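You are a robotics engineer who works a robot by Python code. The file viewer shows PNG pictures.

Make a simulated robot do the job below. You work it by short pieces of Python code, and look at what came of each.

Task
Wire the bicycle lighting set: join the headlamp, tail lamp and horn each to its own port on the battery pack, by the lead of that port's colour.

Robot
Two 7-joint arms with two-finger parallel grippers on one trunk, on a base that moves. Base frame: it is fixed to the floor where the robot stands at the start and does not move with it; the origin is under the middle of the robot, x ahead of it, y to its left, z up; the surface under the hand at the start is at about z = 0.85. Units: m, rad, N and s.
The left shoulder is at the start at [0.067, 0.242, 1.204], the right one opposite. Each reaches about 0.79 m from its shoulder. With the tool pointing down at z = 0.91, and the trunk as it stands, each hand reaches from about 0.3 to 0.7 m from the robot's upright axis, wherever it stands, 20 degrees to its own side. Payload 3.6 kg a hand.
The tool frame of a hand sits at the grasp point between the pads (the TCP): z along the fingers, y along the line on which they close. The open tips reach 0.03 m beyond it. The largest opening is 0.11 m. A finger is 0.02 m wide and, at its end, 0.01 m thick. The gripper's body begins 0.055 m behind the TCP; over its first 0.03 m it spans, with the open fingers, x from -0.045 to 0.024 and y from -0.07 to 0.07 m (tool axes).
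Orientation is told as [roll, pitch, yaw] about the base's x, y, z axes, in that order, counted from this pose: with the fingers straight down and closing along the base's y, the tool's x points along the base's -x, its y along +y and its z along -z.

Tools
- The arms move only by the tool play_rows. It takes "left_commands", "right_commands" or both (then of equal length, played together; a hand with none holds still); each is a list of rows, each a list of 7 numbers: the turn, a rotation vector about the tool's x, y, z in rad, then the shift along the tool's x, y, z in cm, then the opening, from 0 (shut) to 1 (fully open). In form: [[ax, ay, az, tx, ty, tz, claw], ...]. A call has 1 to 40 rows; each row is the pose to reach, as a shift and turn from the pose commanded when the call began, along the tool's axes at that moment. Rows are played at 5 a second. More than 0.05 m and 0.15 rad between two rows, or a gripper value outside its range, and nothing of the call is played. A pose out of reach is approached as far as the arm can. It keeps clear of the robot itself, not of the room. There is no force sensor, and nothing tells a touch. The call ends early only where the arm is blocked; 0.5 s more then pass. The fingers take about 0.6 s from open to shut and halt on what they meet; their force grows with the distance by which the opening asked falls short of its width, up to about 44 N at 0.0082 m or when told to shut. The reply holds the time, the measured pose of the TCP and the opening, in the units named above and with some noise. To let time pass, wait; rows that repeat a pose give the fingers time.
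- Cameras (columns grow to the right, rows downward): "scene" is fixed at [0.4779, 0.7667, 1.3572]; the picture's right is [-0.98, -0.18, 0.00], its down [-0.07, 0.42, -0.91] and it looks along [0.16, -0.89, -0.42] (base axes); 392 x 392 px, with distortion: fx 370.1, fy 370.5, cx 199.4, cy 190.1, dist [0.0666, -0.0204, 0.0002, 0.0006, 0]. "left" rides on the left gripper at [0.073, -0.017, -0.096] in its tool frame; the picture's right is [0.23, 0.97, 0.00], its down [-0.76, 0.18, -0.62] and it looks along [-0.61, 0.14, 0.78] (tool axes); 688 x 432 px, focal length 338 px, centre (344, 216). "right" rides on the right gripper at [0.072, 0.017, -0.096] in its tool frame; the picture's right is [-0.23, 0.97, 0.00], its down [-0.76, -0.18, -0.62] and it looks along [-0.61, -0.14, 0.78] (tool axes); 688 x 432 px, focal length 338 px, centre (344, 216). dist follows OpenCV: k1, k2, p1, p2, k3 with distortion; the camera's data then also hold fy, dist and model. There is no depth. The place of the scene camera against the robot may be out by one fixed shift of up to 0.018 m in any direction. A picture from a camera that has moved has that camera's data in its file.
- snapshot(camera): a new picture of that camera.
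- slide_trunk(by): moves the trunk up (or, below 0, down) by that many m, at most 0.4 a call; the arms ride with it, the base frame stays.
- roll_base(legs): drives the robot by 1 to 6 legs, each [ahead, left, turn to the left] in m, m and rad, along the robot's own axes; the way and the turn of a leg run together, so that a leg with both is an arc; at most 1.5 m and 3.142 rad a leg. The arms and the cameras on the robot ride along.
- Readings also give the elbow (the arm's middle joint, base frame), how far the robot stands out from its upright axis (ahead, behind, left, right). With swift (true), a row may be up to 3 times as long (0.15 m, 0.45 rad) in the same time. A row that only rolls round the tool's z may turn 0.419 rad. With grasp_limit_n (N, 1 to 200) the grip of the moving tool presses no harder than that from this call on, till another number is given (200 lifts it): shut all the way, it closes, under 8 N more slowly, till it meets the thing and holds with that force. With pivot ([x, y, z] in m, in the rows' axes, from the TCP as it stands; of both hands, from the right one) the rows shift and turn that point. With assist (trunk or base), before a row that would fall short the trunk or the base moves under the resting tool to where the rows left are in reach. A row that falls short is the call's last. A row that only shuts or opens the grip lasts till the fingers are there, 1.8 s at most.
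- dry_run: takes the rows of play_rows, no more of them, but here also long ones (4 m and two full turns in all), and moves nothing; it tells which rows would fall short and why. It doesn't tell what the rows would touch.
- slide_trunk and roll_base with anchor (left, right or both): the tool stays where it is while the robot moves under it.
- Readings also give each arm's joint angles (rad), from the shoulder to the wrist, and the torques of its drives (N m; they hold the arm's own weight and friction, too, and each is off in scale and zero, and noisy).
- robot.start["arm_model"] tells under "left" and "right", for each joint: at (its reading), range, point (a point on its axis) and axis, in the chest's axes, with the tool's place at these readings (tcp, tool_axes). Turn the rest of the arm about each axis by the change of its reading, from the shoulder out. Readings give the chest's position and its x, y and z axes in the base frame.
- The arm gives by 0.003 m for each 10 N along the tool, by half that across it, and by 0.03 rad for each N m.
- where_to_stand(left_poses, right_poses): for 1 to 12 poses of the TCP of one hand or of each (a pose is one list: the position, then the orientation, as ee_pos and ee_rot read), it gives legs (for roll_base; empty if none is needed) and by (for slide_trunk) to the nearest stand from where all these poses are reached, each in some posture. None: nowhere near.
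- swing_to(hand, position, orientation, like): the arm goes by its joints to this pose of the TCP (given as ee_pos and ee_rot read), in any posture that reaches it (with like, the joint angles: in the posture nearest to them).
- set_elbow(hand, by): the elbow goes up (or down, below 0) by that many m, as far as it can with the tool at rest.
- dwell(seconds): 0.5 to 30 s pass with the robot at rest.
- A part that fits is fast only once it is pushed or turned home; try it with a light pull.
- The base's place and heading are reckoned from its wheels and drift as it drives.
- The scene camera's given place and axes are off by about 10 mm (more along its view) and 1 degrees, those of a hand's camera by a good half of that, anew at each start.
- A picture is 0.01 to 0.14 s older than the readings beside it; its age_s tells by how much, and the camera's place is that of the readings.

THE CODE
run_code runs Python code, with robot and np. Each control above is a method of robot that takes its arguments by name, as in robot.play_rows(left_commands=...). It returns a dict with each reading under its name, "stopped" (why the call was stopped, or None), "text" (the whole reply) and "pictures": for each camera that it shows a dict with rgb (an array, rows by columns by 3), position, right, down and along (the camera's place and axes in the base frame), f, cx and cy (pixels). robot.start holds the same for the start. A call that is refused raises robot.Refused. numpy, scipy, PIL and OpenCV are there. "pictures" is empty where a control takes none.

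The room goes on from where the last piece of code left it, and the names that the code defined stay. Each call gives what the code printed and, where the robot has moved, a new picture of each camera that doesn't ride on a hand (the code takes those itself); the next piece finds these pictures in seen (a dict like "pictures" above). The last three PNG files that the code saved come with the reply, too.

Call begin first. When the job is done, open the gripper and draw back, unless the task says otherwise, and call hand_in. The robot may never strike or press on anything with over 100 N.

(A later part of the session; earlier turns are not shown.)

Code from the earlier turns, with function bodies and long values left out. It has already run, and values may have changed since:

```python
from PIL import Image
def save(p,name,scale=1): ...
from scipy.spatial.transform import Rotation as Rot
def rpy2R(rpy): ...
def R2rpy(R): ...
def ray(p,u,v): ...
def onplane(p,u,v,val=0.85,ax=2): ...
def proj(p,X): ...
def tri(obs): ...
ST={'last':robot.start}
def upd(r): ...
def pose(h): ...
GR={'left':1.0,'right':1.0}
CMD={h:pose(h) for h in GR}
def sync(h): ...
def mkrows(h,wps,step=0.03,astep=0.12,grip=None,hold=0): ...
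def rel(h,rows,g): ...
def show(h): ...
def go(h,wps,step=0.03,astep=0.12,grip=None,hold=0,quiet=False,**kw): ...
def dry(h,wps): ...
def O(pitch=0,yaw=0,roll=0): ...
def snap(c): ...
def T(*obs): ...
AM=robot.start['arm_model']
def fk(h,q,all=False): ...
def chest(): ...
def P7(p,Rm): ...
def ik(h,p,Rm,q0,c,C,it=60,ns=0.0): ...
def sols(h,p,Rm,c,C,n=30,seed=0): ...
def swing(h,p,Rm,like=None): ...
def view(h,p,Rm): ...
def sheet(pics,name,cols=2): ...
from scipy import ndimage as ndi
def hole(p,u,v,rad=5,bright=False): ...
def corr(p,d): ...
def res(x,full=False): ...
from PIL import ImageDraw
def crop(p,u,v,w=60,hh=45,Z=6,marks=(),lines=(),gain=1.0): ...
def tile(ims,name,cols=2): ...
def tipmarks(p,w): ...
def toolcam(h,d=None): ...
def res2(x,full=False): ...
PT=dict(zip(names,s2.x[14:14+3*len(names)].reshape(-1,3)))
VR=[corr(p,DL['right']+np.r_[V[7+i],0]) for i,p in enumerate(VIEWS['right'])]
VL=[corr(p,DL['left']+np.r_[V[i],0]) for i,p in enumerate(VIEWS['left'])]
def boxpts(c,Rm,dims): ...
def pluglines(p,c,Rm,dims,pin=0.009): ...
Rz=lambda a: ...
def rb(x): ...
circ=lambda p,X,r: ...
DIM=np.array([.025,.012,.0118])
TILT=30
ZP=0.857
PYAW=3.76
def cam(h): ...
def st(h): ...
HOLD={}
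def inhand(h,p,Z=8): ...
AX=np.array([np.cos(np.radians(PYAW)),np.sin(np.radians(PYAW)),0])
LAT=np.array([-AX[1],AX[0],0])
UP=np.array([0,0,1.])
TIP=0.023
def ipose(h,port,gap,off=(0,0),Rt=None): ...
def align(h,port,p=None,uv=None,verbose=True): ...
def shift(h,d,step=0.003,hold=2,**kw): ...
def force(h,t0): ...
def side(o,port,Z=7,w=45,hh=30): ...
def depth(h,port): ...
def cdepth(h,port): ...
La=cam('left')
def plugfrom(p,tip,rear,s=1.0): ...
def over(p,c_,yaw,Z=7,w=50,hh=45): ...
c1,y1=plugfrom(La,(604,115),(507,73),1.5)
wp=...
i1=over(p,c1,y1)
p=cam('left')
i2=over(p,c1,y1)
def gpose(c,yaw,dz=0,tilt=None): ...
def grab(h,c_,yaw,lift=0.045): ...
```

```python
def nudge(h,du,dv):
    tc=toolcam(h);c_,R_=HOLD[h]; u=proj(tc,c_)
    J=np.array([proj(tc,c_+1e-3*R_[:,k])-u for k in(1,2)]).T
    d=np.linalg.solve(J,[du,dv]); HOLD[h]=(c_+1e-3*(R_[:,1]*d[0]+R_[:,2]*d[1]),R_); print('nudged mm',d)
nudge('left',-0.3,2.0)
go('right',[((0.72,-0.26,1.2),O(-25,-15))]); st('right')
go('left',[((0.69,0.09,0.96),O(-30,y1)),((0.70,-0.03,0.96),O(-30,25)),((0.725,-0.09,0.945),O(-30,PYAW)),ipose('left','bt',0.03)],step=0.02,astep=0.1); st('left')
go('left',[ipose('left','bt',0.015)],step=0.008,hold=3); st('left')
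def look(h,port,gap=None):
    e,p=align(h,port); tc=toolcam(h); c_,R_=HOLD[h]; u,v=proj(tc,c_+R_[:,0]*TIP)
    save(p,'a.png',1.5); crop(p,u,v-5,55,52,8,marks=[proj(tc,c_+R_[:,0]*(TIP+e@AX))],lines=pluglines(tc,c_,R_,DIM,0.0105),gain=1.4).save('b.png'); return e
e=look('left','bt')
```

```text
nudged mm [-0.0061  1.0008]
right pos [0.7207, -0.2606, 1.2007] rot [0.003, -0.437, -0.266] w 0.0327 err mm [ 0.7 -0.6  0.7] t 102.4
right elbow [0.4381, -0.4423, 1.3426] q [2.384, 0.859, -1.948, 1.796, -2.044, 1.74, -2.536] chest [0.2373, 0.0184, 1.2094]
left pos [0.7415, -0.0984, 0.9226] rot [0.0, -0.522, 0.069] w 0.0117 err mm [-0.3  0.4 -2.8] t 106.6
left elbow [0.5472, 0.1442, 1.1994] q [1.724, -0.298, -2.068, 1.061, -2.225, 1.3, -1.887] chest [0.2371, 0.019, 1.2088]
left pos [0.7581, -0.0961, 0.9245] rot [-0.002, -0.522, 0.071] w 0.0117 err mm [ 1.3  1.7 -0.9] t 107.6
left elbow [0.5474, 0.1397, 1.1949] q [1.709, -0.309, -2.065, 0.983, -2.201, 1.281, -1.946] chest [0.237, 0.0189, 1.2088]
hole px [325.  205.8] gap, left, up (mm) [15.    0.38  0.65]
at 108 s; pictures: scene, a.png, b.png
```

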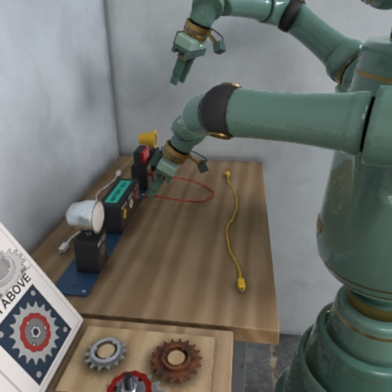

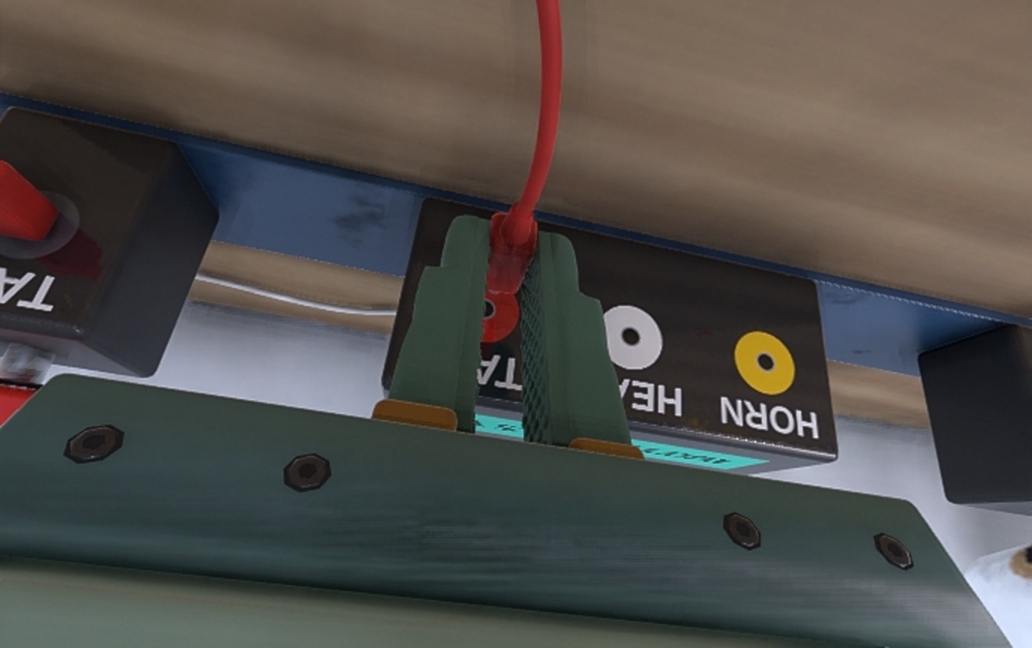

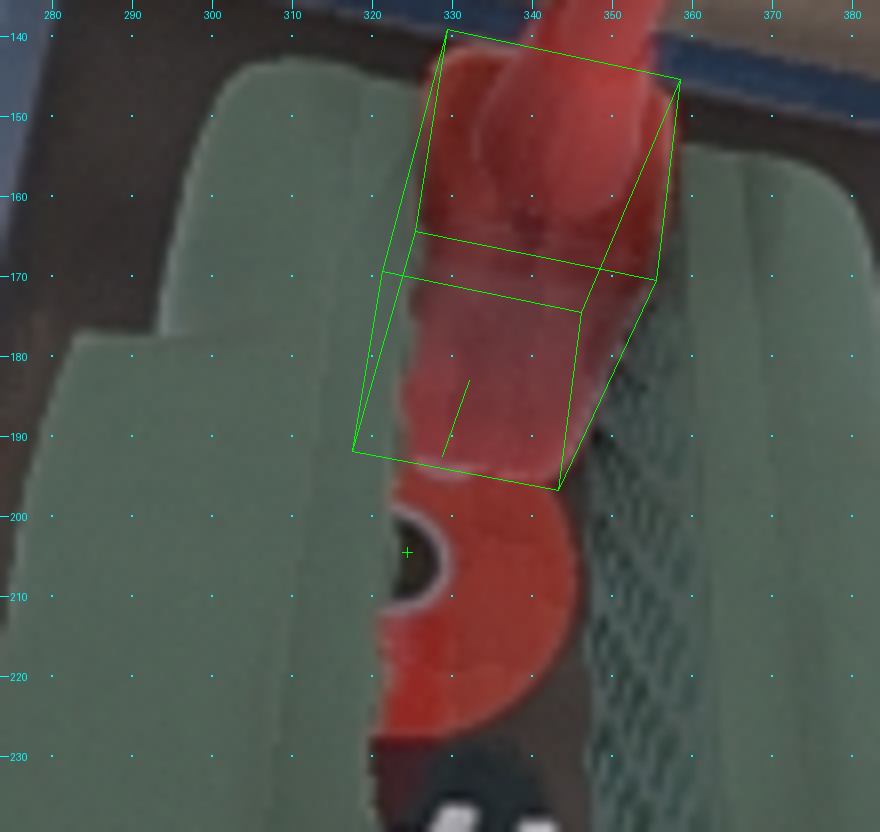

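```python
def rimfit(p,port,g,ang=(-80,80),rad=0.0029):
    # fit the visible arc of the hole's dark edge
    G=ndi.gaussian_filter(p['rgb'].astype(float).mean(2),0.4); c0=proj(p,PT[port])
    best=[]
    ts=np.radians(np.linspace(0,360,48,endpoint=False))
    off=lambda r:np.array([proj(p,PT[port]+r*(np.cos(t)*LAT+np.sin(t)*UP))-c0 for t in ts])
    a,b=off(rad-0.0005),off(rad+0.0005)
    an=np.degrees(np.arctan2(a[:,1],a[:,0])); m=((an-ang[0])%360)<=(ang[1]-ang[0])
    a,b=a[m],b[m]
    us=np.arange(-5,5.01,0.1); U,V_=np.meshgrid(us+g[0],us+g[1])
    sm=lambda o:ndi.map_coordinates(G,[V_[...,None]+o[:,1],U[...,None]+o[:,0]],order=1)
    sc=(sm(b)-sm(a)).mean(-1); j=np.unravel_index(sc.argmax(),sc.shape)
    return (U[j],V_[j]),sc[j]
def align2(h,port,others=(),ang=None):
    p=cam(h); ang=ang or ((-95,100) if h=='left' else (80,275))
    f,sc=rimfit(p,port,proj(p,PT[port]),ang); print('score',round(sc,1),end=' ')
    e,_=align(h,port,p,f)
    for k in others:
        fk_,sc=rimfit(p,k,proj(p,PT[k]),(0,360)); ek,_=align(h,k,p,fk_,False); ek=ek-PT[k]+PT[port]
        print('  via',k,round(sc,1),np.round(1000*np.array([ek@LAT,ek@UP]),2))
    return e,p
e,p=align2('left','bt',['bh','bo'])
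shift('left',e-(e@AX)*AX+0.003*AX,hold=3)
e,p=align2('left','bt',['bh','bo'])
```

```text
score 47.0 hole px [322.8 205.4] gap, left, up (mm) [15.   -0.79  0.69]
  via bh 68.4 [-0.58  0.89]
  via bo 66.1 [-1.13  1.02]
left pos [0.7607, -0.098, 0.9259] rot [-0.002, -0.522, 0.071] w 0.0117 err mm [ 0.9  0.4 -0.2] t 108.7
score 53.9 hole px [327.1 203. ] gap, left, up (mm) [12.   1.   0.2]
  via bh 75.8 [1.15 0.42]
  via bo 74.9 [0.68 0.55]
at 109 s; pictures: scene
```

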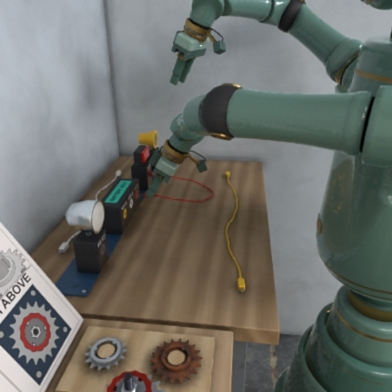

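```python
e,p=align2('left','bt',['bh','bo'])
shift('left',0.7*(e-(e@AX)*AX)+0.003*AX,hold=3)
e,p=align2('left','bt',['bh','bo'])
shift('left',0.005*AX,hold=3)
e,p=align2('left','bt',['bh','bo'])
```

```text
score 55.0 hole px [327.1 203. ] gap, left, up (mm) [12.   1.   0.2]
  via bh 77.8 [1.15 0.42]
  via bo 76.9 [0.68 0.55]
left pos [0.7628, -0.0988, 0.9256] rot [0.0, -0.521, 0.071] w 0.0117 err mm [ 0.  -1.3 -0.7] t 109.8
score 52.9 hole px [328.  200.9] gap, left, up (mm) [9.   1.04 0.33]
  via bh 79.9 [0.97 0.48]
  via bo 76.7 [0.21 0.55]
left pos [0.7692, -0.0984, 0.9242] rot [-0.002, -0.521, 0.071] w 0.0117 err mm [ 1.4 -1.2 -2.1] t 110.9
score 32.1 hole px [329.3 196.7] gap, left, up (mm) [4.   0.93 0.21]
  via bh 76.1 [1.22 0.11]
  via bo 76.3 [0.64 0.35]
at 111 s; pictures: scene
```

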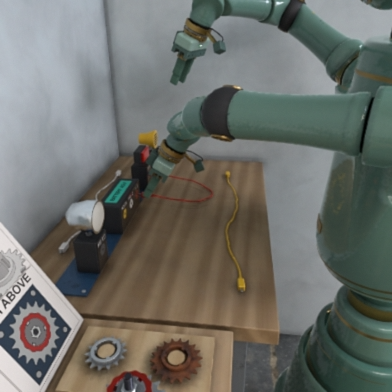

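```python
shift('left',0.0009*LAT+0.0002*UP+0.002*AX,hold=3)
e,p=align2('left','bt',['bh','bo'])
```

```text
left pos [0.7712, -0.0962, 0.9257] rot [0.0, -0.522, 0.071] w 0.0117 err mm [ 1.5 -0.1 -0.8] t 111.8
score 21.9 hole px [326.1 193.8] gap, left, up (mm) [ 2.   -1.03 -0.07]
  via bh 84.6 [-1.    0.07]
  via bo 86.4 [-1.82  0.17]
at 112 s; pictures: scene
```

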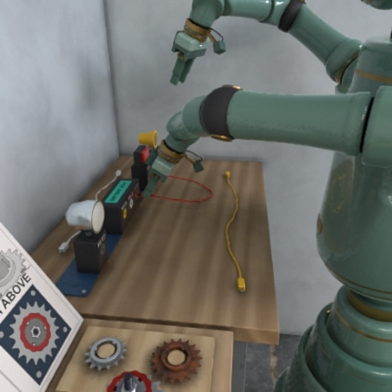

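```python
shift('left',-0.0007*LAT,hold=3)
e,p=align2('left','bt',['bh','bo'])
T0=np.array(ST['last']['left_joint torques'])
def push(h,port,steps,fmax=24):
    for d in steps:
        shift(h,d*AX,step=0.0015,quiet=True); F=force(h,T0); P,Rm=pose(h);c_,R_=HOLD[h]; t=P+Rm@(c_+R_[:,0]*TIP)-PT[port]
        print('cmd',cdepth(h,port),'is',depth(h,port),'lat/up',np.round(1000*np.array([t@LAT,t@UP]),1),'F',F.round(1))
        if F[0]>fmax: break
push('left','bt',[0.003,0.003,0.003],15)
inhand('left',cam('left')).save('b.png')
```

```text
left pos [0.7712, -0.0963, 0.9259] rot [0.0, -0.522, 0.071] w 0.0117 err mm [ 1.5  0.5 -0.6] t 112.7
score 26.5 hole px [328.5 195. ] gap, left, up (mm) [2.   0.23 0.33]
  via bh 85.1 [0.52 0.42]
  via bo 83.4 [-0.11  0.64]
cmd 1.0 is 1.2 lat/up [0.4 1.5] F [ 1.7 -0.5 -0.9]
cmd 4.0 is 2.5 lat/up [0.3 0.3] F [ 5.1 -1.6 -1.9]
cmd 7.0 is 3.0 lat/up [0.5 2.3] F [ 9.3 -2.4 -1.8]
at 115 s; pictures: scene, b.png
```

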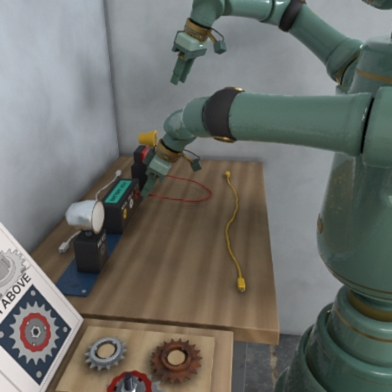

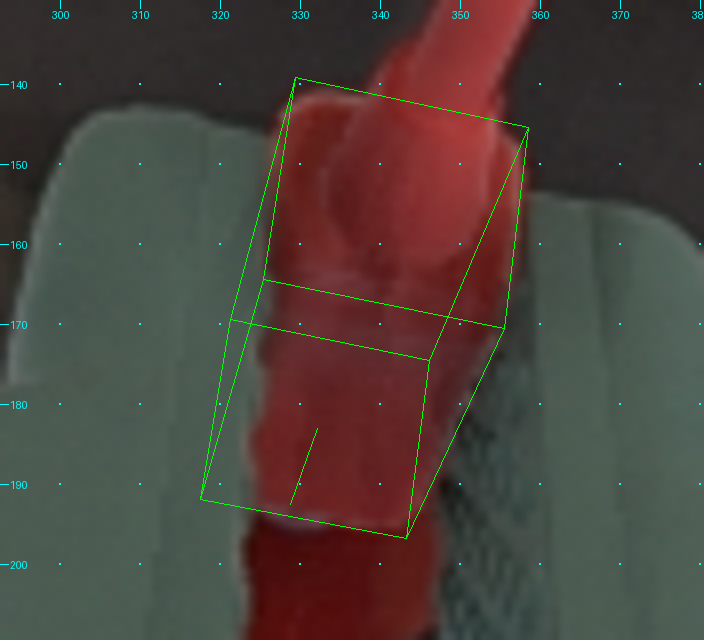

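```python
push('left','bt',[0.002]*6,22)
inhand('left',cam('left')).save('b.png')
```

```text
cmd 9.0 is 5.2 lat/up [0.8 1.5] F [12.7 -3.2 -2.1]
cmd 11.0 is 5.8 lat/up [-0.1  0.6] F [10.8 -3.2 -2.3]
cmd 13.0 is 8.4 lat/up [0.2 0.8] F [10.5 -2.1 -0.9]
cmd 15.0 is 8.3 lat/up [0.2 0.8] F [16.  -4.5 -2.6]
cmd 17.0 is 8.3 lat/up [0.1 0.8] F [19.2 -5.  -2.1]
cmd 19.0 is 8.3 lat/up [0.1 0.7] F [26.6 -9.3 -4.6]
at 121 s; pictures: scene, b.png
```

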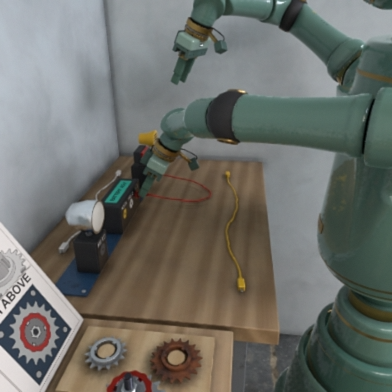

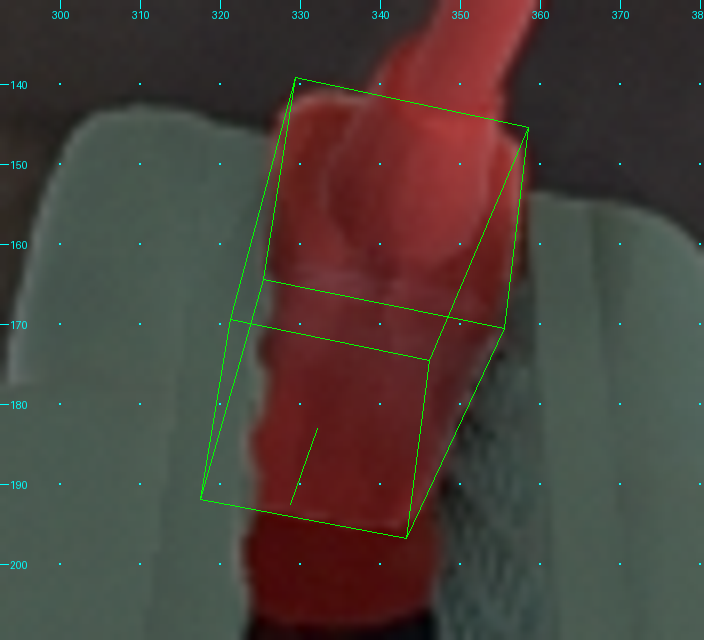

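```python
push('left','bt',[-0.008,-0.003,-0.002,0.008,-0.005])
def release(h,g=0.28):
    go(h,[CMD[h]],grip=g,hold=4)
    shift(h,-0.03*AX+0.045*UP,step=0.012)
release('left')
p=cam('left'); save(p,'a.png',1.5)
def seated(p,port,Z=8):
    c_=PT[port]-0.0125*AX; u,v=proj(p,c_); return crop(p,u,v,42,42,Z,lines=pluglines(p,c_,Rz(np.radians(PYAW)),DIM,0),gain=1.3)
tile([seated(p,'bt'),seated(p,'tl')],'b.png')
```

```text
cmd 11.0 is 8.3 lat/up [0.1 0.9] F [ 9.6 -4.  -2.4]
cmd 8.0 is 8.2 lat/up [0.  0.9] F [ 0.7 -0.3 -2.4]
cmd 6.0 is 8.5 lat/up [0.6 0.5] F [-3.5 -0.4 -1.7]
cmd 14.0 is 8.9 lat/up [0.1 0.4] F [11.3 -4.  -2.8]
cmd 9.0 is 8.9 lat/up [0.  0.5] F [ 2.7 -2.5 -2.9]
left pos [0.7806, -0.0955, 0.9257] rot [0.006, -0.524, 0.064] w 0.0308 err mm [-0.1  0.6 -0.8] t 128.7
left pos [0.7525, -0.097, 0.9719] rot [0.006, -0.524, 0.064] w 0.0308 err mm [1.7 1.1 0.4] t 130.2
at 130 s; pictures: scene, a.png, b.png
```

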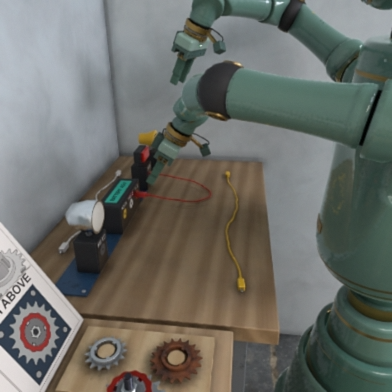

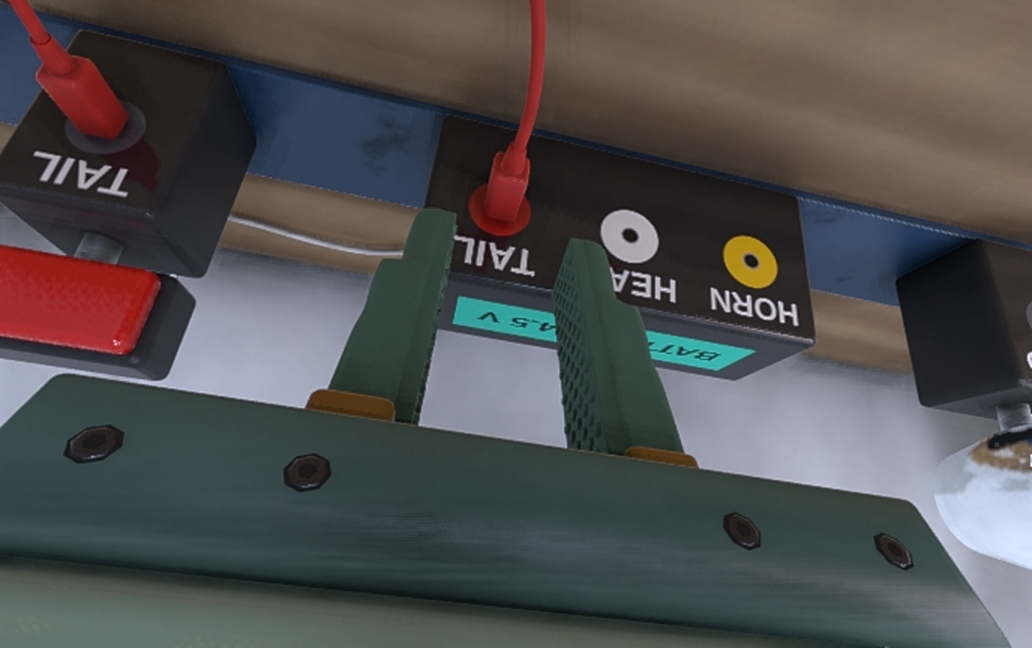

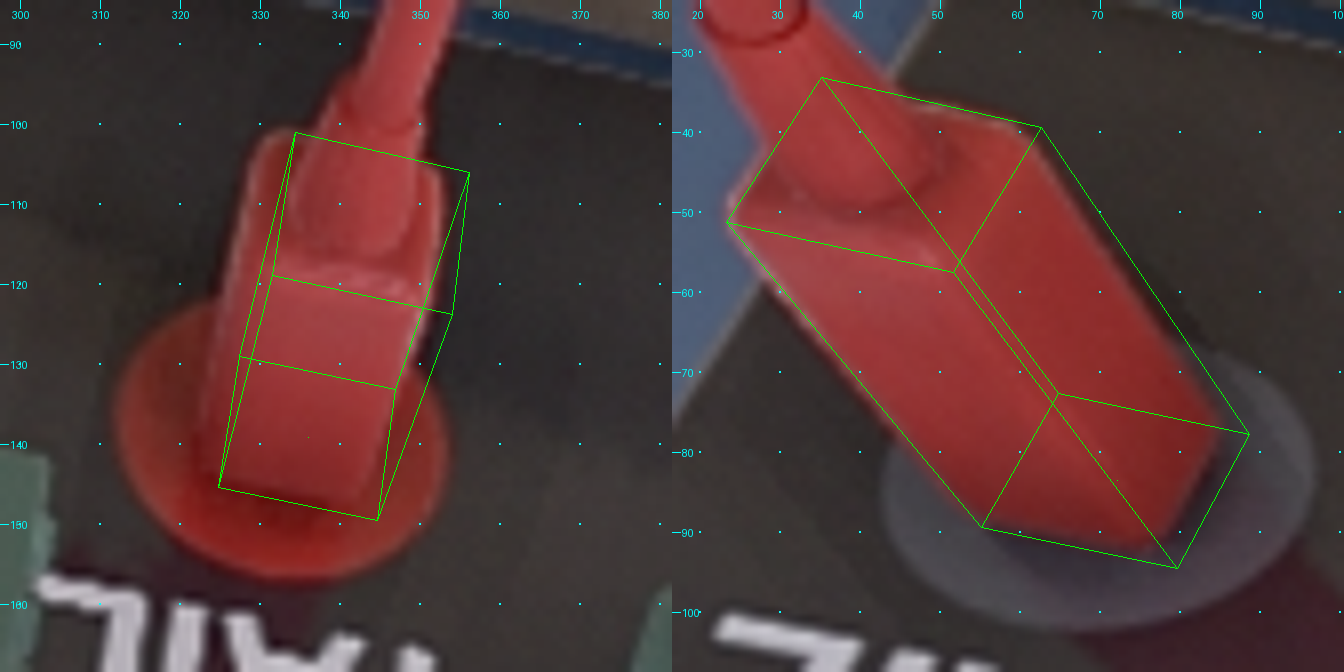

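```python
go('left',[((0.70,-0.06,1.03),O(-30,0)),((0.62,0.10,1.08),O(-25,0))])
def drive(legs):
    old={h:(CMD[h],pose(h)) for h in GR}
    r=upd(robot.roll_base(legs=legs)); print(r['stopped'],r['robot x, y, heading'],r['stands out'],r['chest position'])
    resync(); return r
def resync(n=4):
    acc={h:[] for h in GR}
    for i in range(n):
        upd(robot.dwell(seconds=0.5))
        for h in GR: acc[h].append(pose(h))
    for h in GR: CMD[h]=(np.mean([a[0] for a in acc[h]],0),Rot.from_matrix([a[1] for a in acc[h]]).mean().as_matrix()); print(h,CMD[h][0],np.std([a[0] for a in acc[h]],0))
drive([[0.0,0.07,0.0]])
go('right',[((0.70,-0.24,1.06),O(-20,-20)),((0.69,-0.28,1.0),O(-15,-25))],grip=1.0,hold=3); st('right')
Ra=cam('right'); 
im=Image.fromarray(Ra['rgb']).resize((1376,864),Image.LANCZOS); d=ImageDraw.Draw(im)
for k in PT:
    u,v=2*proj(Ra,PT[k])+.5; d.ellipse([u-3,v-3,u+3,v+3],outline=(0,255,0))
im.save('a.png')
```

```text
left pos [0.6193, 0.0996, 1.0775] rot [-0.003, -0.44, -0.002] w 0.0308 err mm [-0.7 -0.4 -2.5] t 132.8
None [0.187, 0.085, -0.002] [0.557, 0.316, 0.42, 0.535] [0.2382, 0.0872, 1.209]
left [0.6193 0.168  1.0789] [0.     0.0001 0.    ]
right [ 0.7196 -0.1934  1.2007] [0.0004 0.0006 0.0003]
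right pos [0.6908, -0.2801, 0.9983] rot [-0.003, -0.265, -0.434] w 0.1098 err mm [ 0.8 -0.1 -1.7] t 138.8
right elbow [0.4152, -0.4221, 1.246] q [2.032, 1.101, -2.079, 1.871, -2.164, 1.463, -2.337] chest [0.2382, 0.0875, 1.209]
at 139 s; pictures: scene, a.png
```

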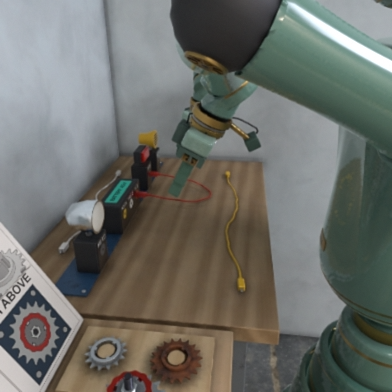

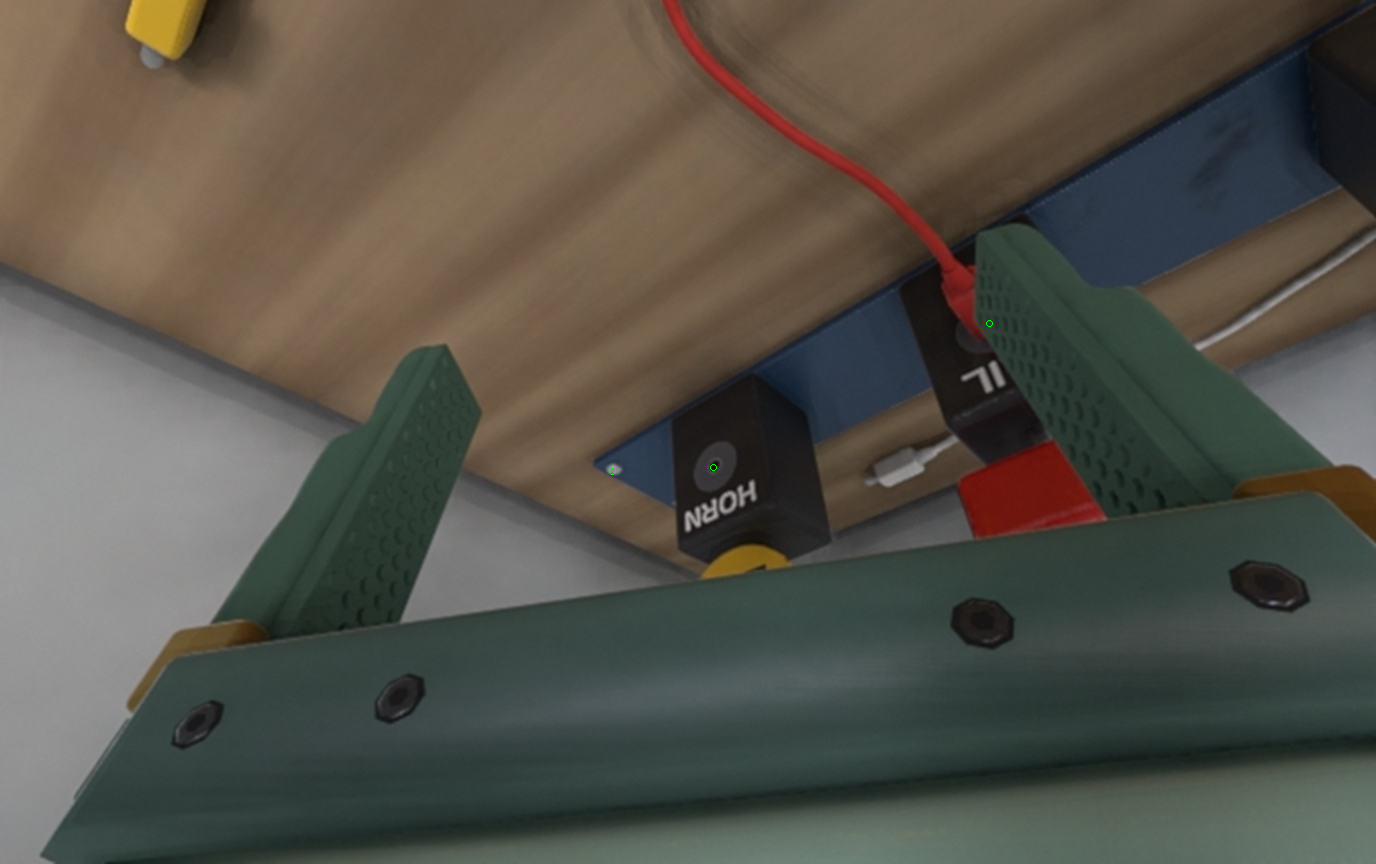

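```python
go('right',[((0.62,-0.32,0.99),O(-12,-40))],hold=3); st('right')
Rb=cam('right'); save(Rb,'a.png',1.5)
u,v=proj(Rb,(0.588,-0.374,ZP)); crop(Rb,u,v,60,45,8).save('b.png')
```

```text
right pos [0.6206, -0.322, 0.9893] rot [0.001, -0.208, -0.695] w 0.1098 err mm [ 0.6 -2.  -0.7] t 140.1
right elbow [0.3525, -0.4519, 1.2306] q [2.079, 1.332, -2.11, 2.042, -2.257, 1.602, -2.194] chest [0.238, 0.0876, 1.209]
at 140 s; pictures: scene, a.png, b.png
```

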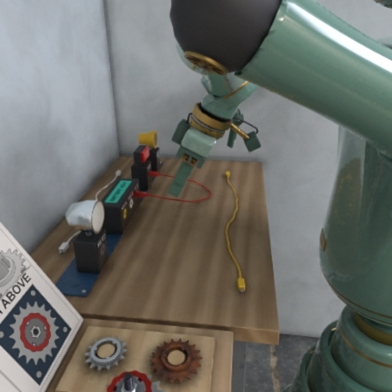

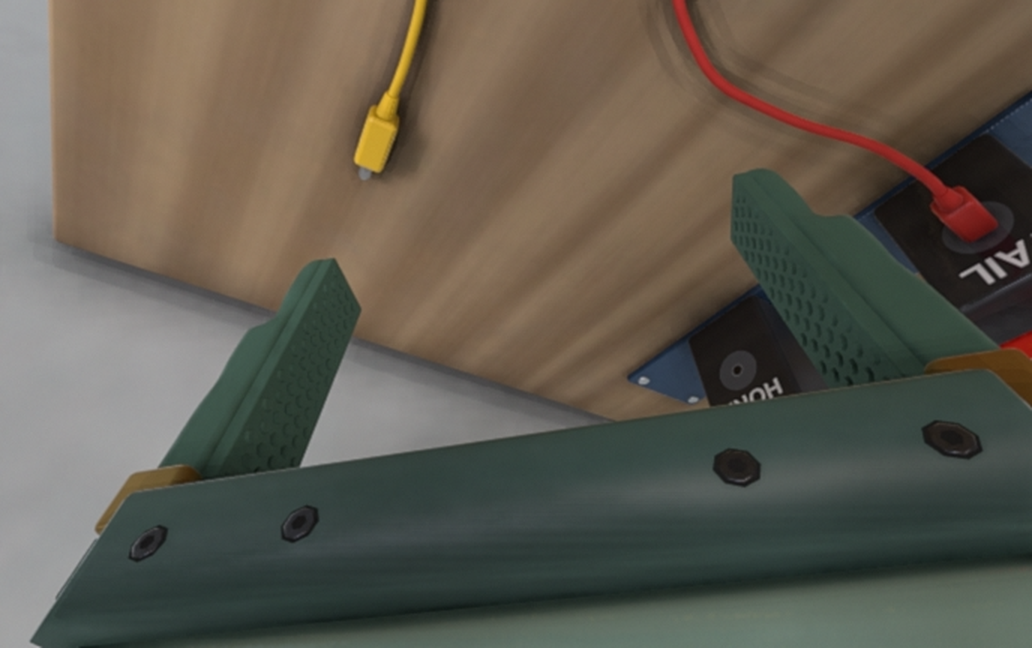

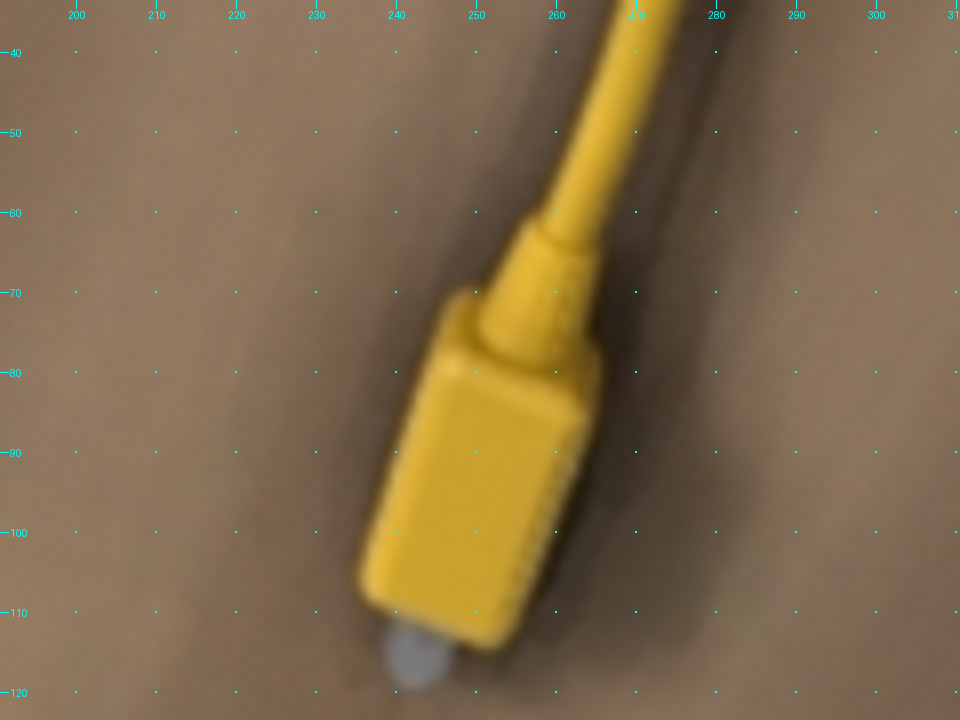

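```python
c2_,y2=plugfrom(Rb,(242,117.5),(262,62)); print(c2_,y2)
tile([over(Rb,c2_,y2),over(Ra,c2_,y2)],'a.png')
wp=[gpose(c2_,y2,0.06),gpose(c2_,y2),gpose(c2_,y2,0.08),((0.68,-0.36,0.96),O(-30,-35)),((0.75,-0.37,0.945),O(-30,PYAW)),ipose('right','hn',0.03),ipose('right','hn',-0.018)]
dry('right',wp)
```

```text
len 0.04510597482141058
[ 0.5921 -0.3817  0.857 ] -81.0130538749117
right hand would fall short: row 11 (row 11: joint 7 at its end (1 is at the shoulder); short by 0.021 m and 0.0 rad; another posture of the arm reaches the last pose; with assist the robot looks for a place from which the rows are in reach)
at 140 s; pictures: scene, a.png
```

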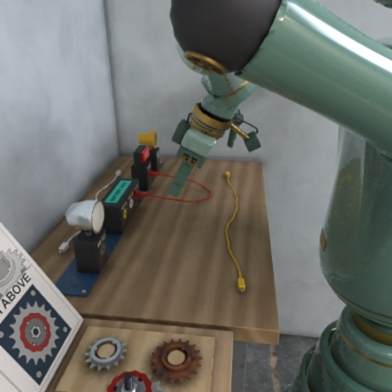

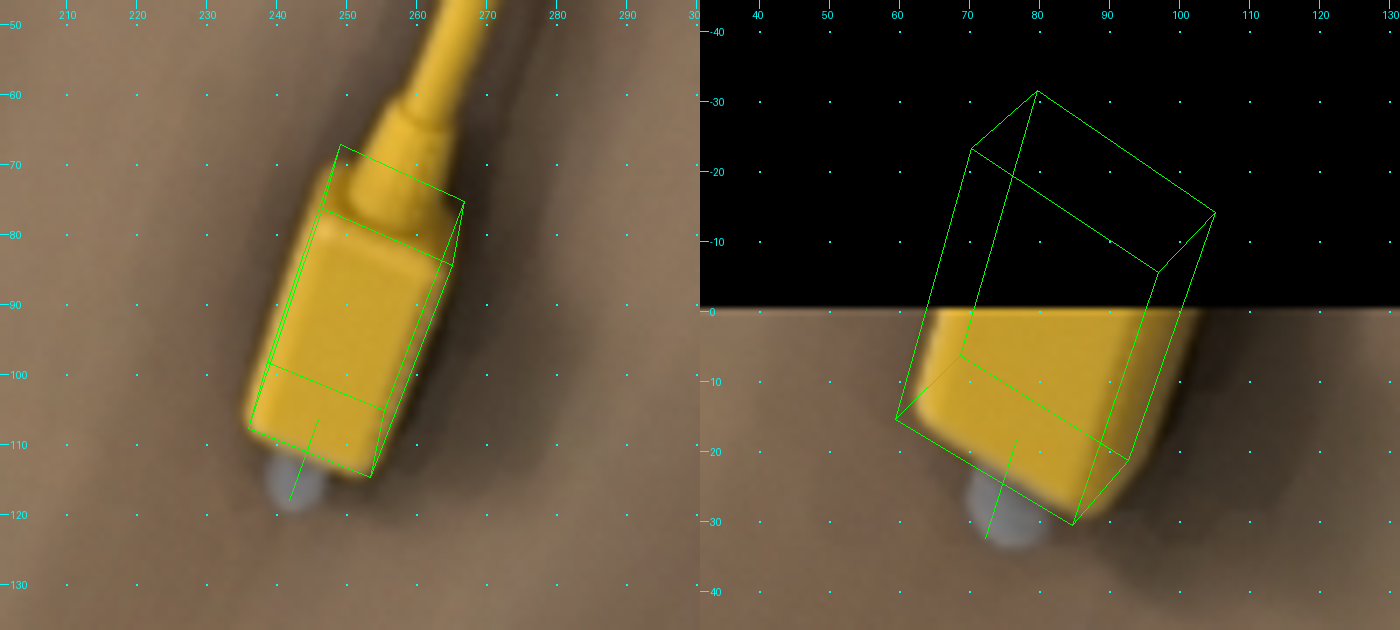

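```python
def manifold(h,p,Rm,c,C,n=60,seed=1):
    rg=np.random.default_rng(seed);lim=np.array(AM[h]['range']);out=[]
    for i in range(n):
        q0=np.array([rg.uniform(1.0,2.4),rg.uniform(0.2,1.2),rg.uniform(-2.5,-0.9),1.5,*rg.uniform(lim[4:,0],lim[4:,1])])
        q,e,el=ik(h,p,Rm,q0,c,C,40)
        if e<1e-3: out.append((q,el,min((q-lim[:,0]).min(),(lim[:,1]-q).min())))
    out.sort(key=lambda o:(o[0][5]>0,o[1][2])); return out
c,C=chest()
for nm,(p,Rm) in dict(grasp=gpose(c2_,y2),ins=ipose('right','hn',-0.01)).items():
    print(nm)
    for q,el,m in manifold('right',p,Rm,c,C,50): print('  ',np.round(q,2),np.round(el,2),round(m,2))
```

```text
grasp
   [ 0.34 -0.02  0.42  2.    0.29 -2.3   1.59] [ 0.35 -0.16  0.91] 0.38
   [ 0.46 -0.24  0.61  2.   -0.06 -2.04  1.22] [ 0.38 -0.1   0.92] 0.16
   [ 0.45  1.1  -0.59  2.    1.41 -2.26  2.82] [ 0.33 -0.42  1.07] 0.18
   [ 0.84  1.23 -1.11  2.    1.43 -2.04  2.86] [ 0.35 -0.44  1.12] 0.14
   [ 0.98  1.25 -1.26  2.    1.44 -1.99  2.87] [ 0.36 -0.44  1.13] 0.13
   [ 1.17  1.26 -1.49  2.    1.44 -1.92  2.88] [ 0.36 -0.44  1.15] 0.12
   [ 1.2   1.26 -1.53  2.    1.44 -1.91  2.88] [ 0.36 -0.44  1.15] 0.12
   [ 1.67  1.23 -2.08  2.    1.45 -1.74  2.91] [ 0.38 -0.44  1.19] 0.09
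   [ 1.67  1.23 -2.09  2.    1.45 -1.74  2.91] [ 0.39 -0.44  1.19] 0.09
   [ 1.97  1.13 -2.47  2.    1.45 -1.56  2.93] [ 0.41 -0.43  1.22] 0.07
   [ 1.99  1.12 -2.5   2.    1.45 -1.55  2.93] [ 0.41 -0.43  1.23] 0.06
   [ 2.03  1.09 -2.56  2.    1.45 -1.51  2.94] [ 0.41 -0.42  1.24] 0.0
   [ 2.03  1.09 -2.57  2.    1.45 -1.51  2.94] [ 0.41 -0.42  1.24] 0.0
   [ 2.03  1.09 -2.57  2.    1.45 -1.51  2.94] [ 0.41 -0.42  1.24] 0.0
   [ 0.22  0.45  0.08  2.    1.97  2.64 -2.96] [ 0.31 -0.29  0.93] 0.04
   [ 0.27  0.87 -0.26  2.    2.54  2.49 -2.35] [ 0.31 -0.39  1.01] 0.32
   [ 0.4   1.06 -0.52  2.    2.86  2.3  -2.02] [ 0.33 -0.42  1.05] 0.0
   [ 1.41  1.26 -1.77  2.   -2.86  1.84 -1.41] [ 0.37 -0.44  1.17] 0.0
   [ 1.65  1.23 -2.07  2.   -2.77  1.74 -1.31] [ 0.38 -0.44  1.19] 0.09
   [ 1.73  1.21 -2.16  2.   -2.74  1.71 -1.27] [ 0.39 -0.44  1.19] 0.12
   [ 1.81  1.19 -2.26  2.   -2.7   1.67 -1.23] [ 0.39 -0.44  1.2 ] 0.16
   [ 1.85  1.18 -2.32  2.   -2.68  1.64 -1.21] [ 0.4  -0.43  1.21] 0.18
   [ 1.86  1.18 -2.32  2.   -2.68  1.64 -1.21] [ 0.4  -0.43  1.21] 0.18
   [ 1.89  1.16 -2.37  2.   -2.66  1.62 -1.19] [ 0.4  -0.43  1.21] 0.2
   [ 2.03  1.09 -2.57  2.   -2.57  1.51 -1.08] [ 0.41 -0.42  1.24] 0.0
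   [ 2.03  1.09 -2.57  2.   -2.57  1.51 -1.08] [ 0.41 -0.42  1.24] 0.0
   [ 2.03  1.09 -2.57  2.   -2.57  1.51 -1.08] [ 0.41 -0.42  1.24] 0.0
   [ 2.03  1.09 -2.57  2.   -2.57  1.51 -1.08] [ 0.41 -0.42  1.24] 0.0
   [ 2.03  1.09 -2.57  2.   -2.57  1.51 -1.08] [ 0.41 -0.42  1.24] 0.0
   [ 2.03  1.09 -2.57  2.   -2.57  1.51 -1.08] [ 0.41 -0.42  1.24] 0.0
   [ 2.03  1.09 -2.57  2.   -2.57  1.51 -1.08] [ 0.41 -0.42  1.24] 0.0
ins
   [ 0.82  0.26  0.41  1.3   0.81 -1.91  0.1 ] [ 0.47 -0.25  0.99] 0.66
   [ 1.15  1.03 -1.11  1.3   1.54 -1.14  0.49] [ 0.42 -0.41  1.12] 1.22
   [ 1.21  1.04 -1.19  1.3   1.56 -1.1   0.49] [ 0.42 -0.41  1.13] 1.22
   [ 1.3   1.06 -1.33  1.3   1.59 -1.04  0.49] [ 0.42 -0.41  1.14] 1.22
   [ 1.52  1.06 -1.68  1.3   1.67 -0.91  0.48] [ 0.43 -0.41  1.17] 0.89
   [ 1.6   1.06 -1.82  1.3   1.71 -0.85  0.47] [ 0.43 -0.41  1.18] 0.75
   [ 1.62  1.05 -1.85  1.3   1.72 -0.84  0.47] [ 0.43 -0.41  1.19] 0.72
   [ 1.7   1.04 -1.97  1.3   1.76 -0.79  0.45] [ 0.44 -0.41  1.2 ] 0.6
   [ 1.82  1.   -2.17  1.3   1.83 -0.7   0.42] [ 0.44 -0.4   1.21] 0.39
   [ 1.91  0.97 -2.33  1.3   1.9  -0.62  0.39] [ 0.45 -0.4   1.23] 0.24
   [ 1.91  0.96 -2.34  1.3   1.91 -0.61  0.38] [ 0.45 -0.4   1.23] 0.22
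   [ 1.98  0.92 -2.47  1.3   1.99 -0.55  0.34] [ 0.46 -0.39  1.24] 0.09
   [0.78 0.34 0.29 1.3  2.86 1.87 2.13] [ 0.46 -0.27  0.99] 0.0
at 140 s; pictures: none, as the robot has not moved
```

```python
go('right',[((0.64,-0.18,1.17),O(-30,-30))]); st('right')
c,C=chest(); q,e,el=ik('right',(0.64,-0.18,1.15),O(-30,-30),[1.8,0.8,-1.7,1.9,1.4,-1.6,1.8],c,C); print(q,e,el)
swing('right',(0.64,-0.18,1.15),O(-30,-30),q)
dry('right',[((0.61,-0.32,1.0),O(-30,-60))]+wp)
```

```text
right pos [0.6406, -0.1806, 1.1677] rot [-0.005, -0.524, -0.52] w 0.1098 err mm [ 0.6 -0.6 -2.3] t 142.1
right elbow [0.4202, -0.3866, 1.3357] q [2.417, 0.925, -1.941, 2.187, -2.253, 1.936, -2.072] chest [0.2382, 0.087, 1.208]
[ 2.1793  0.9652 -1.7245  2.2173  2.126  -2.0897  2.4293] 5.6586688408662035e-05 [ 0.4373 -0.3951  1.2947]
right pos [0.6414, -0.1794, 1.1507] rot [-0.001, -0.529, -0.523] w 0.1098 err mm [1.4 0.6 0.7] t 147.5
[2.21, 0.963, -1.758, 2.22, 2.115, -2.065, 2.417] [0.4345, -0.3954, 1.2992]
every row is in reach
at 147 s; pictures: scene
```

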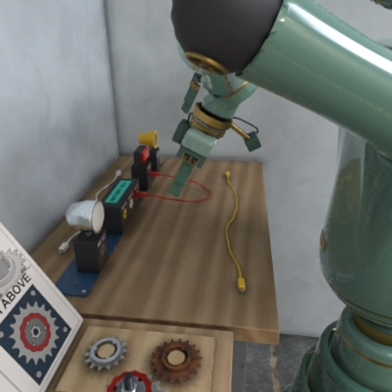

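```python
go('right',[((0.61,-0.32,1.0),O(-30,-60))],grip=0.33); st('right')
go('right',[gpose(c2_,y2,0.07),gpose(c2_,y2,0.035)],step=0.02,hold=3); st('right')
p=cam('right'); i1=over(p,c2_,y2)
go('right',[gpose(c2_,y2,0.008)],step=0.01,hold=3); st('right')
p=cam('right'); i2=over(p,c2_,y2); tile([i1,i2],'a.png')
```

```text
right pos [0.6086, -0.3204, 1.001] rot [0.0, -0.531, -1.047] w 0.0364 err mm [-1.4 -0.4  1. ] t 149.4
right elbow [0.3718, -0.4468, 1.2198] q [1.922, 1.288, -1.967, 2.229, 1.669, -1.967, 2.658] chest [0.2382, 0.0871, 1.2079]
right pos [0.5894, -0.3648, 0.9184] rot [0.0, -0.528, -1.414] w 0.0364 err mm [-0.2  1.1 -0.4] t 151.4
right elbow [0.3726, -0.4491, 1.1974] q [1.742, 1.274, -2.042, 2.061, 1.55, -1.857, 2.911] chest [0.2382, 0.0868, 1.2079]
right pos [0.5902, -0.3674, 0.892] rot [0.0, -0.526, -1.414] w 0.0364 err mm [ 0.6 -1.5  0.2] t 152.7
right elbow [0.3794, -0.4436, 1.1891] q [1.672, 1.244, -2.054, 2.018, 1.47, -1.777, 2.908] chest [0.2383, 0.0868, 1.2079]
at 153 s; pictures: scene, a.png
```

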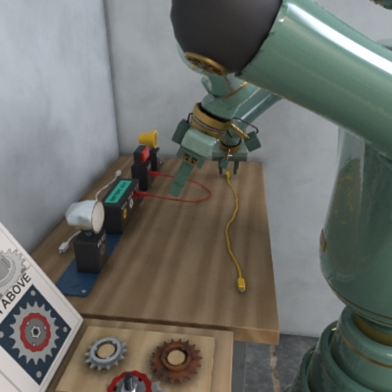

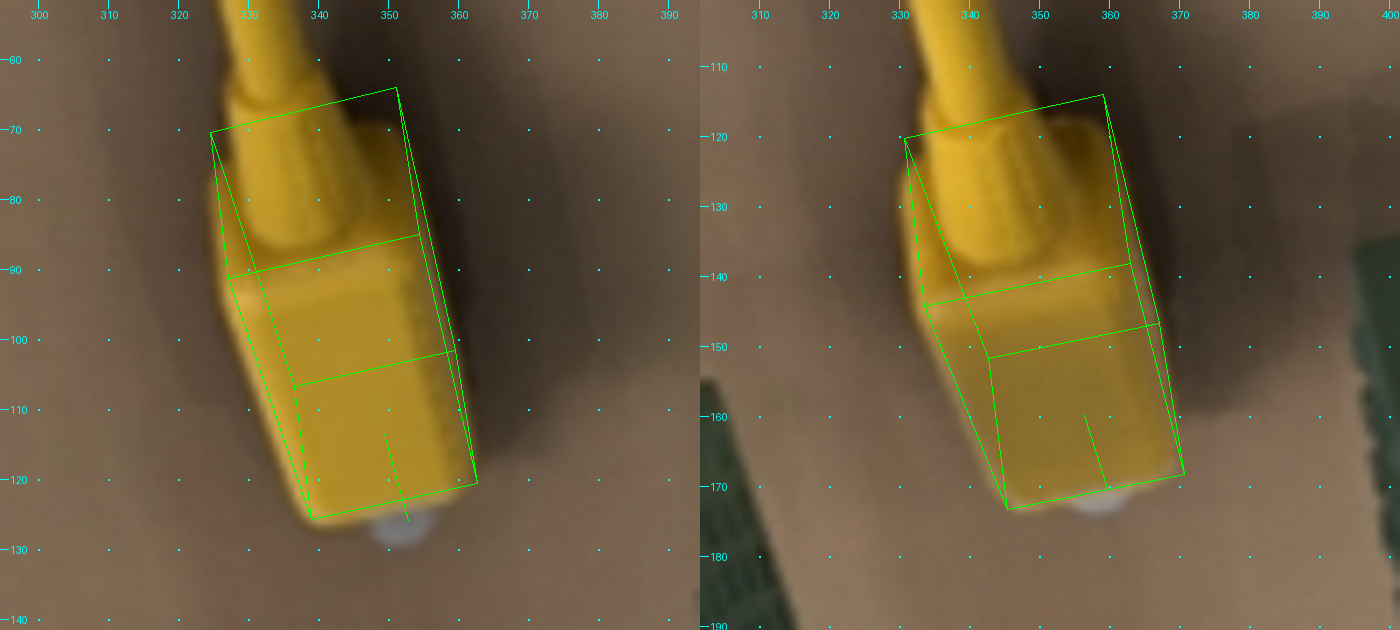

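```python
c2b=c2_+0.0008*np.array([np.cos(np.radians(y2)),np.sin(np.radians(y2)),0])
grab('right',c2b,y2)
```

```text
right pos [0.5909, -0.3671, 0.8844] rot [0.0, -0.528, -1.413] w 0.0364 err mm [ 1.2 -0.4  0.6] t 153.8
[-0.0005  0.      0.0312]
right pos [0.5906, -0.3674, 0.8845] rot [0.0, -0.528, -1.413] w 0.0116 err mm [ 0.9 -0.7  0.7] t 155.4
right pos [0.5896, -0.3666, 0.9282] rot [0.0, -0.526, -1.413] w 0.0116 err mm [-0.1  0.1 -0.6] t 156.7
at 157 s; pictures: scene, a.png
```

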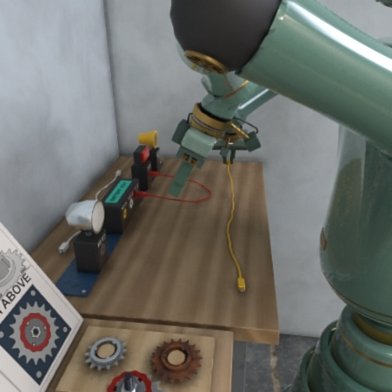

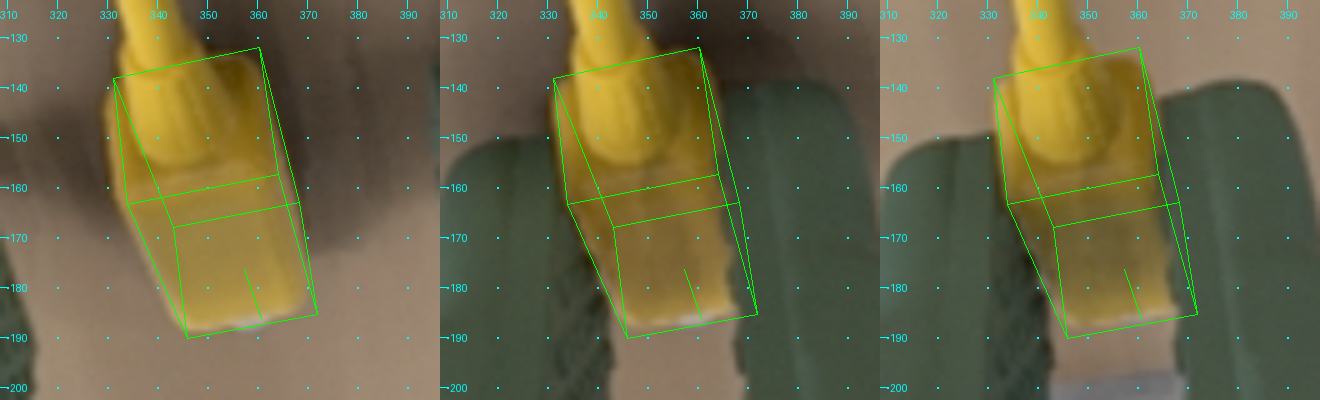

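```python
nudge('right',-0.7,-0.3)
b=tri([(VR[4],57,296),(VR[5],244,281),(VR[6],339,270)]); print(b,(b[0]-PT['hn'])@AX)
b=tri([(VL[0],313,213),(VL[6],283,254),(VL[1],363,279)]); print(b,(b[0]-PT['hl'])@AX)
P,Rm=ipose('right','hn',-0.0105); print('body corner',(P+Rm@np.array([-.045,0,-.055])-PT['hn'])@AX,(P+Rm@np.array([-.045,0,-.055]))[2])
go('right',[gpose(c2_,y2,0.10),((0.67,-0.36,0.99),O(-30,-35))],step=0.02,astep=0.1); st('right')
go('right',[((0.74,-0.37,0.96),O(-30,PYAW)),ipose('right','hn',0.03)],step=0.02,astep=0.1); st('right')
go('right',[ipose('right','hn',0.015)],step=0.008,hold=3); st('right')
e=look('right','hn'); e,p=align2('right','hn')
```

```text
nudged mm [-0.2804 -0.2122]
(array([ 0.8343, -0.3659,  0.969 ]), [0.0029371412585932305, 0.0017915393163019776, 0.0014715174725693574]) 0.006209769058165817
(array([0.7979, 0.1702, 0.9745]), [0.0014748223421117536, 0.0017328128026518176, 0.00037658422481763636]) 0.005140467769012395
body corner -0.0170288568297003 0.9970989075991492
right pos [0.6697, -0.3598, 0.9903] rot [0.004, -0.528, -0.61] w 0.0116 err mm [-0.3  0.2  0.3] t 159.7
right elbow [0.348, -0.4528, 1.21] q [1.77, 1.36, -1.833, 2.009, 1.408, -1.496, 1.827] chest [0.2374, 0.0878, 1.211]
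right pos [0.7605, -0.3714, 0.9265] rot [0.0, -0.525, 0.062] w 0.0116 err mm [ 1.1  1.1 -0.5] t 162.1
right elbow [0.3999, -0.4312, 1.1908] q [1.637, 1.185, -1.864, 1.494, 1.602, -0.834, 0.578] chest [0.2359, 0.0878, 1.2097]
right pos [0.7754, -0.3718, 0.9275] rot [0.0, -0.525, 0.062] w 0.0116 err mm [ 1.1 -0.3  0.5] t 163.2
right elbow [0.4113, -0.4245, 1.1883] q [1.628, 1.138, -1.85, 1.426, 1.639, -0.838, 0.545] chest [0.2362, 0.0878, 1.2097]
hole px [363.7 198.1] gap, left, up (mm) [15.   -0.35 -0.11]
score 32.8 hole px [364.2 197.9] gap, left, up (mm) [15.   -0.08 -0.15]
at 163 s; pictures: scene, a.png, b.png
```

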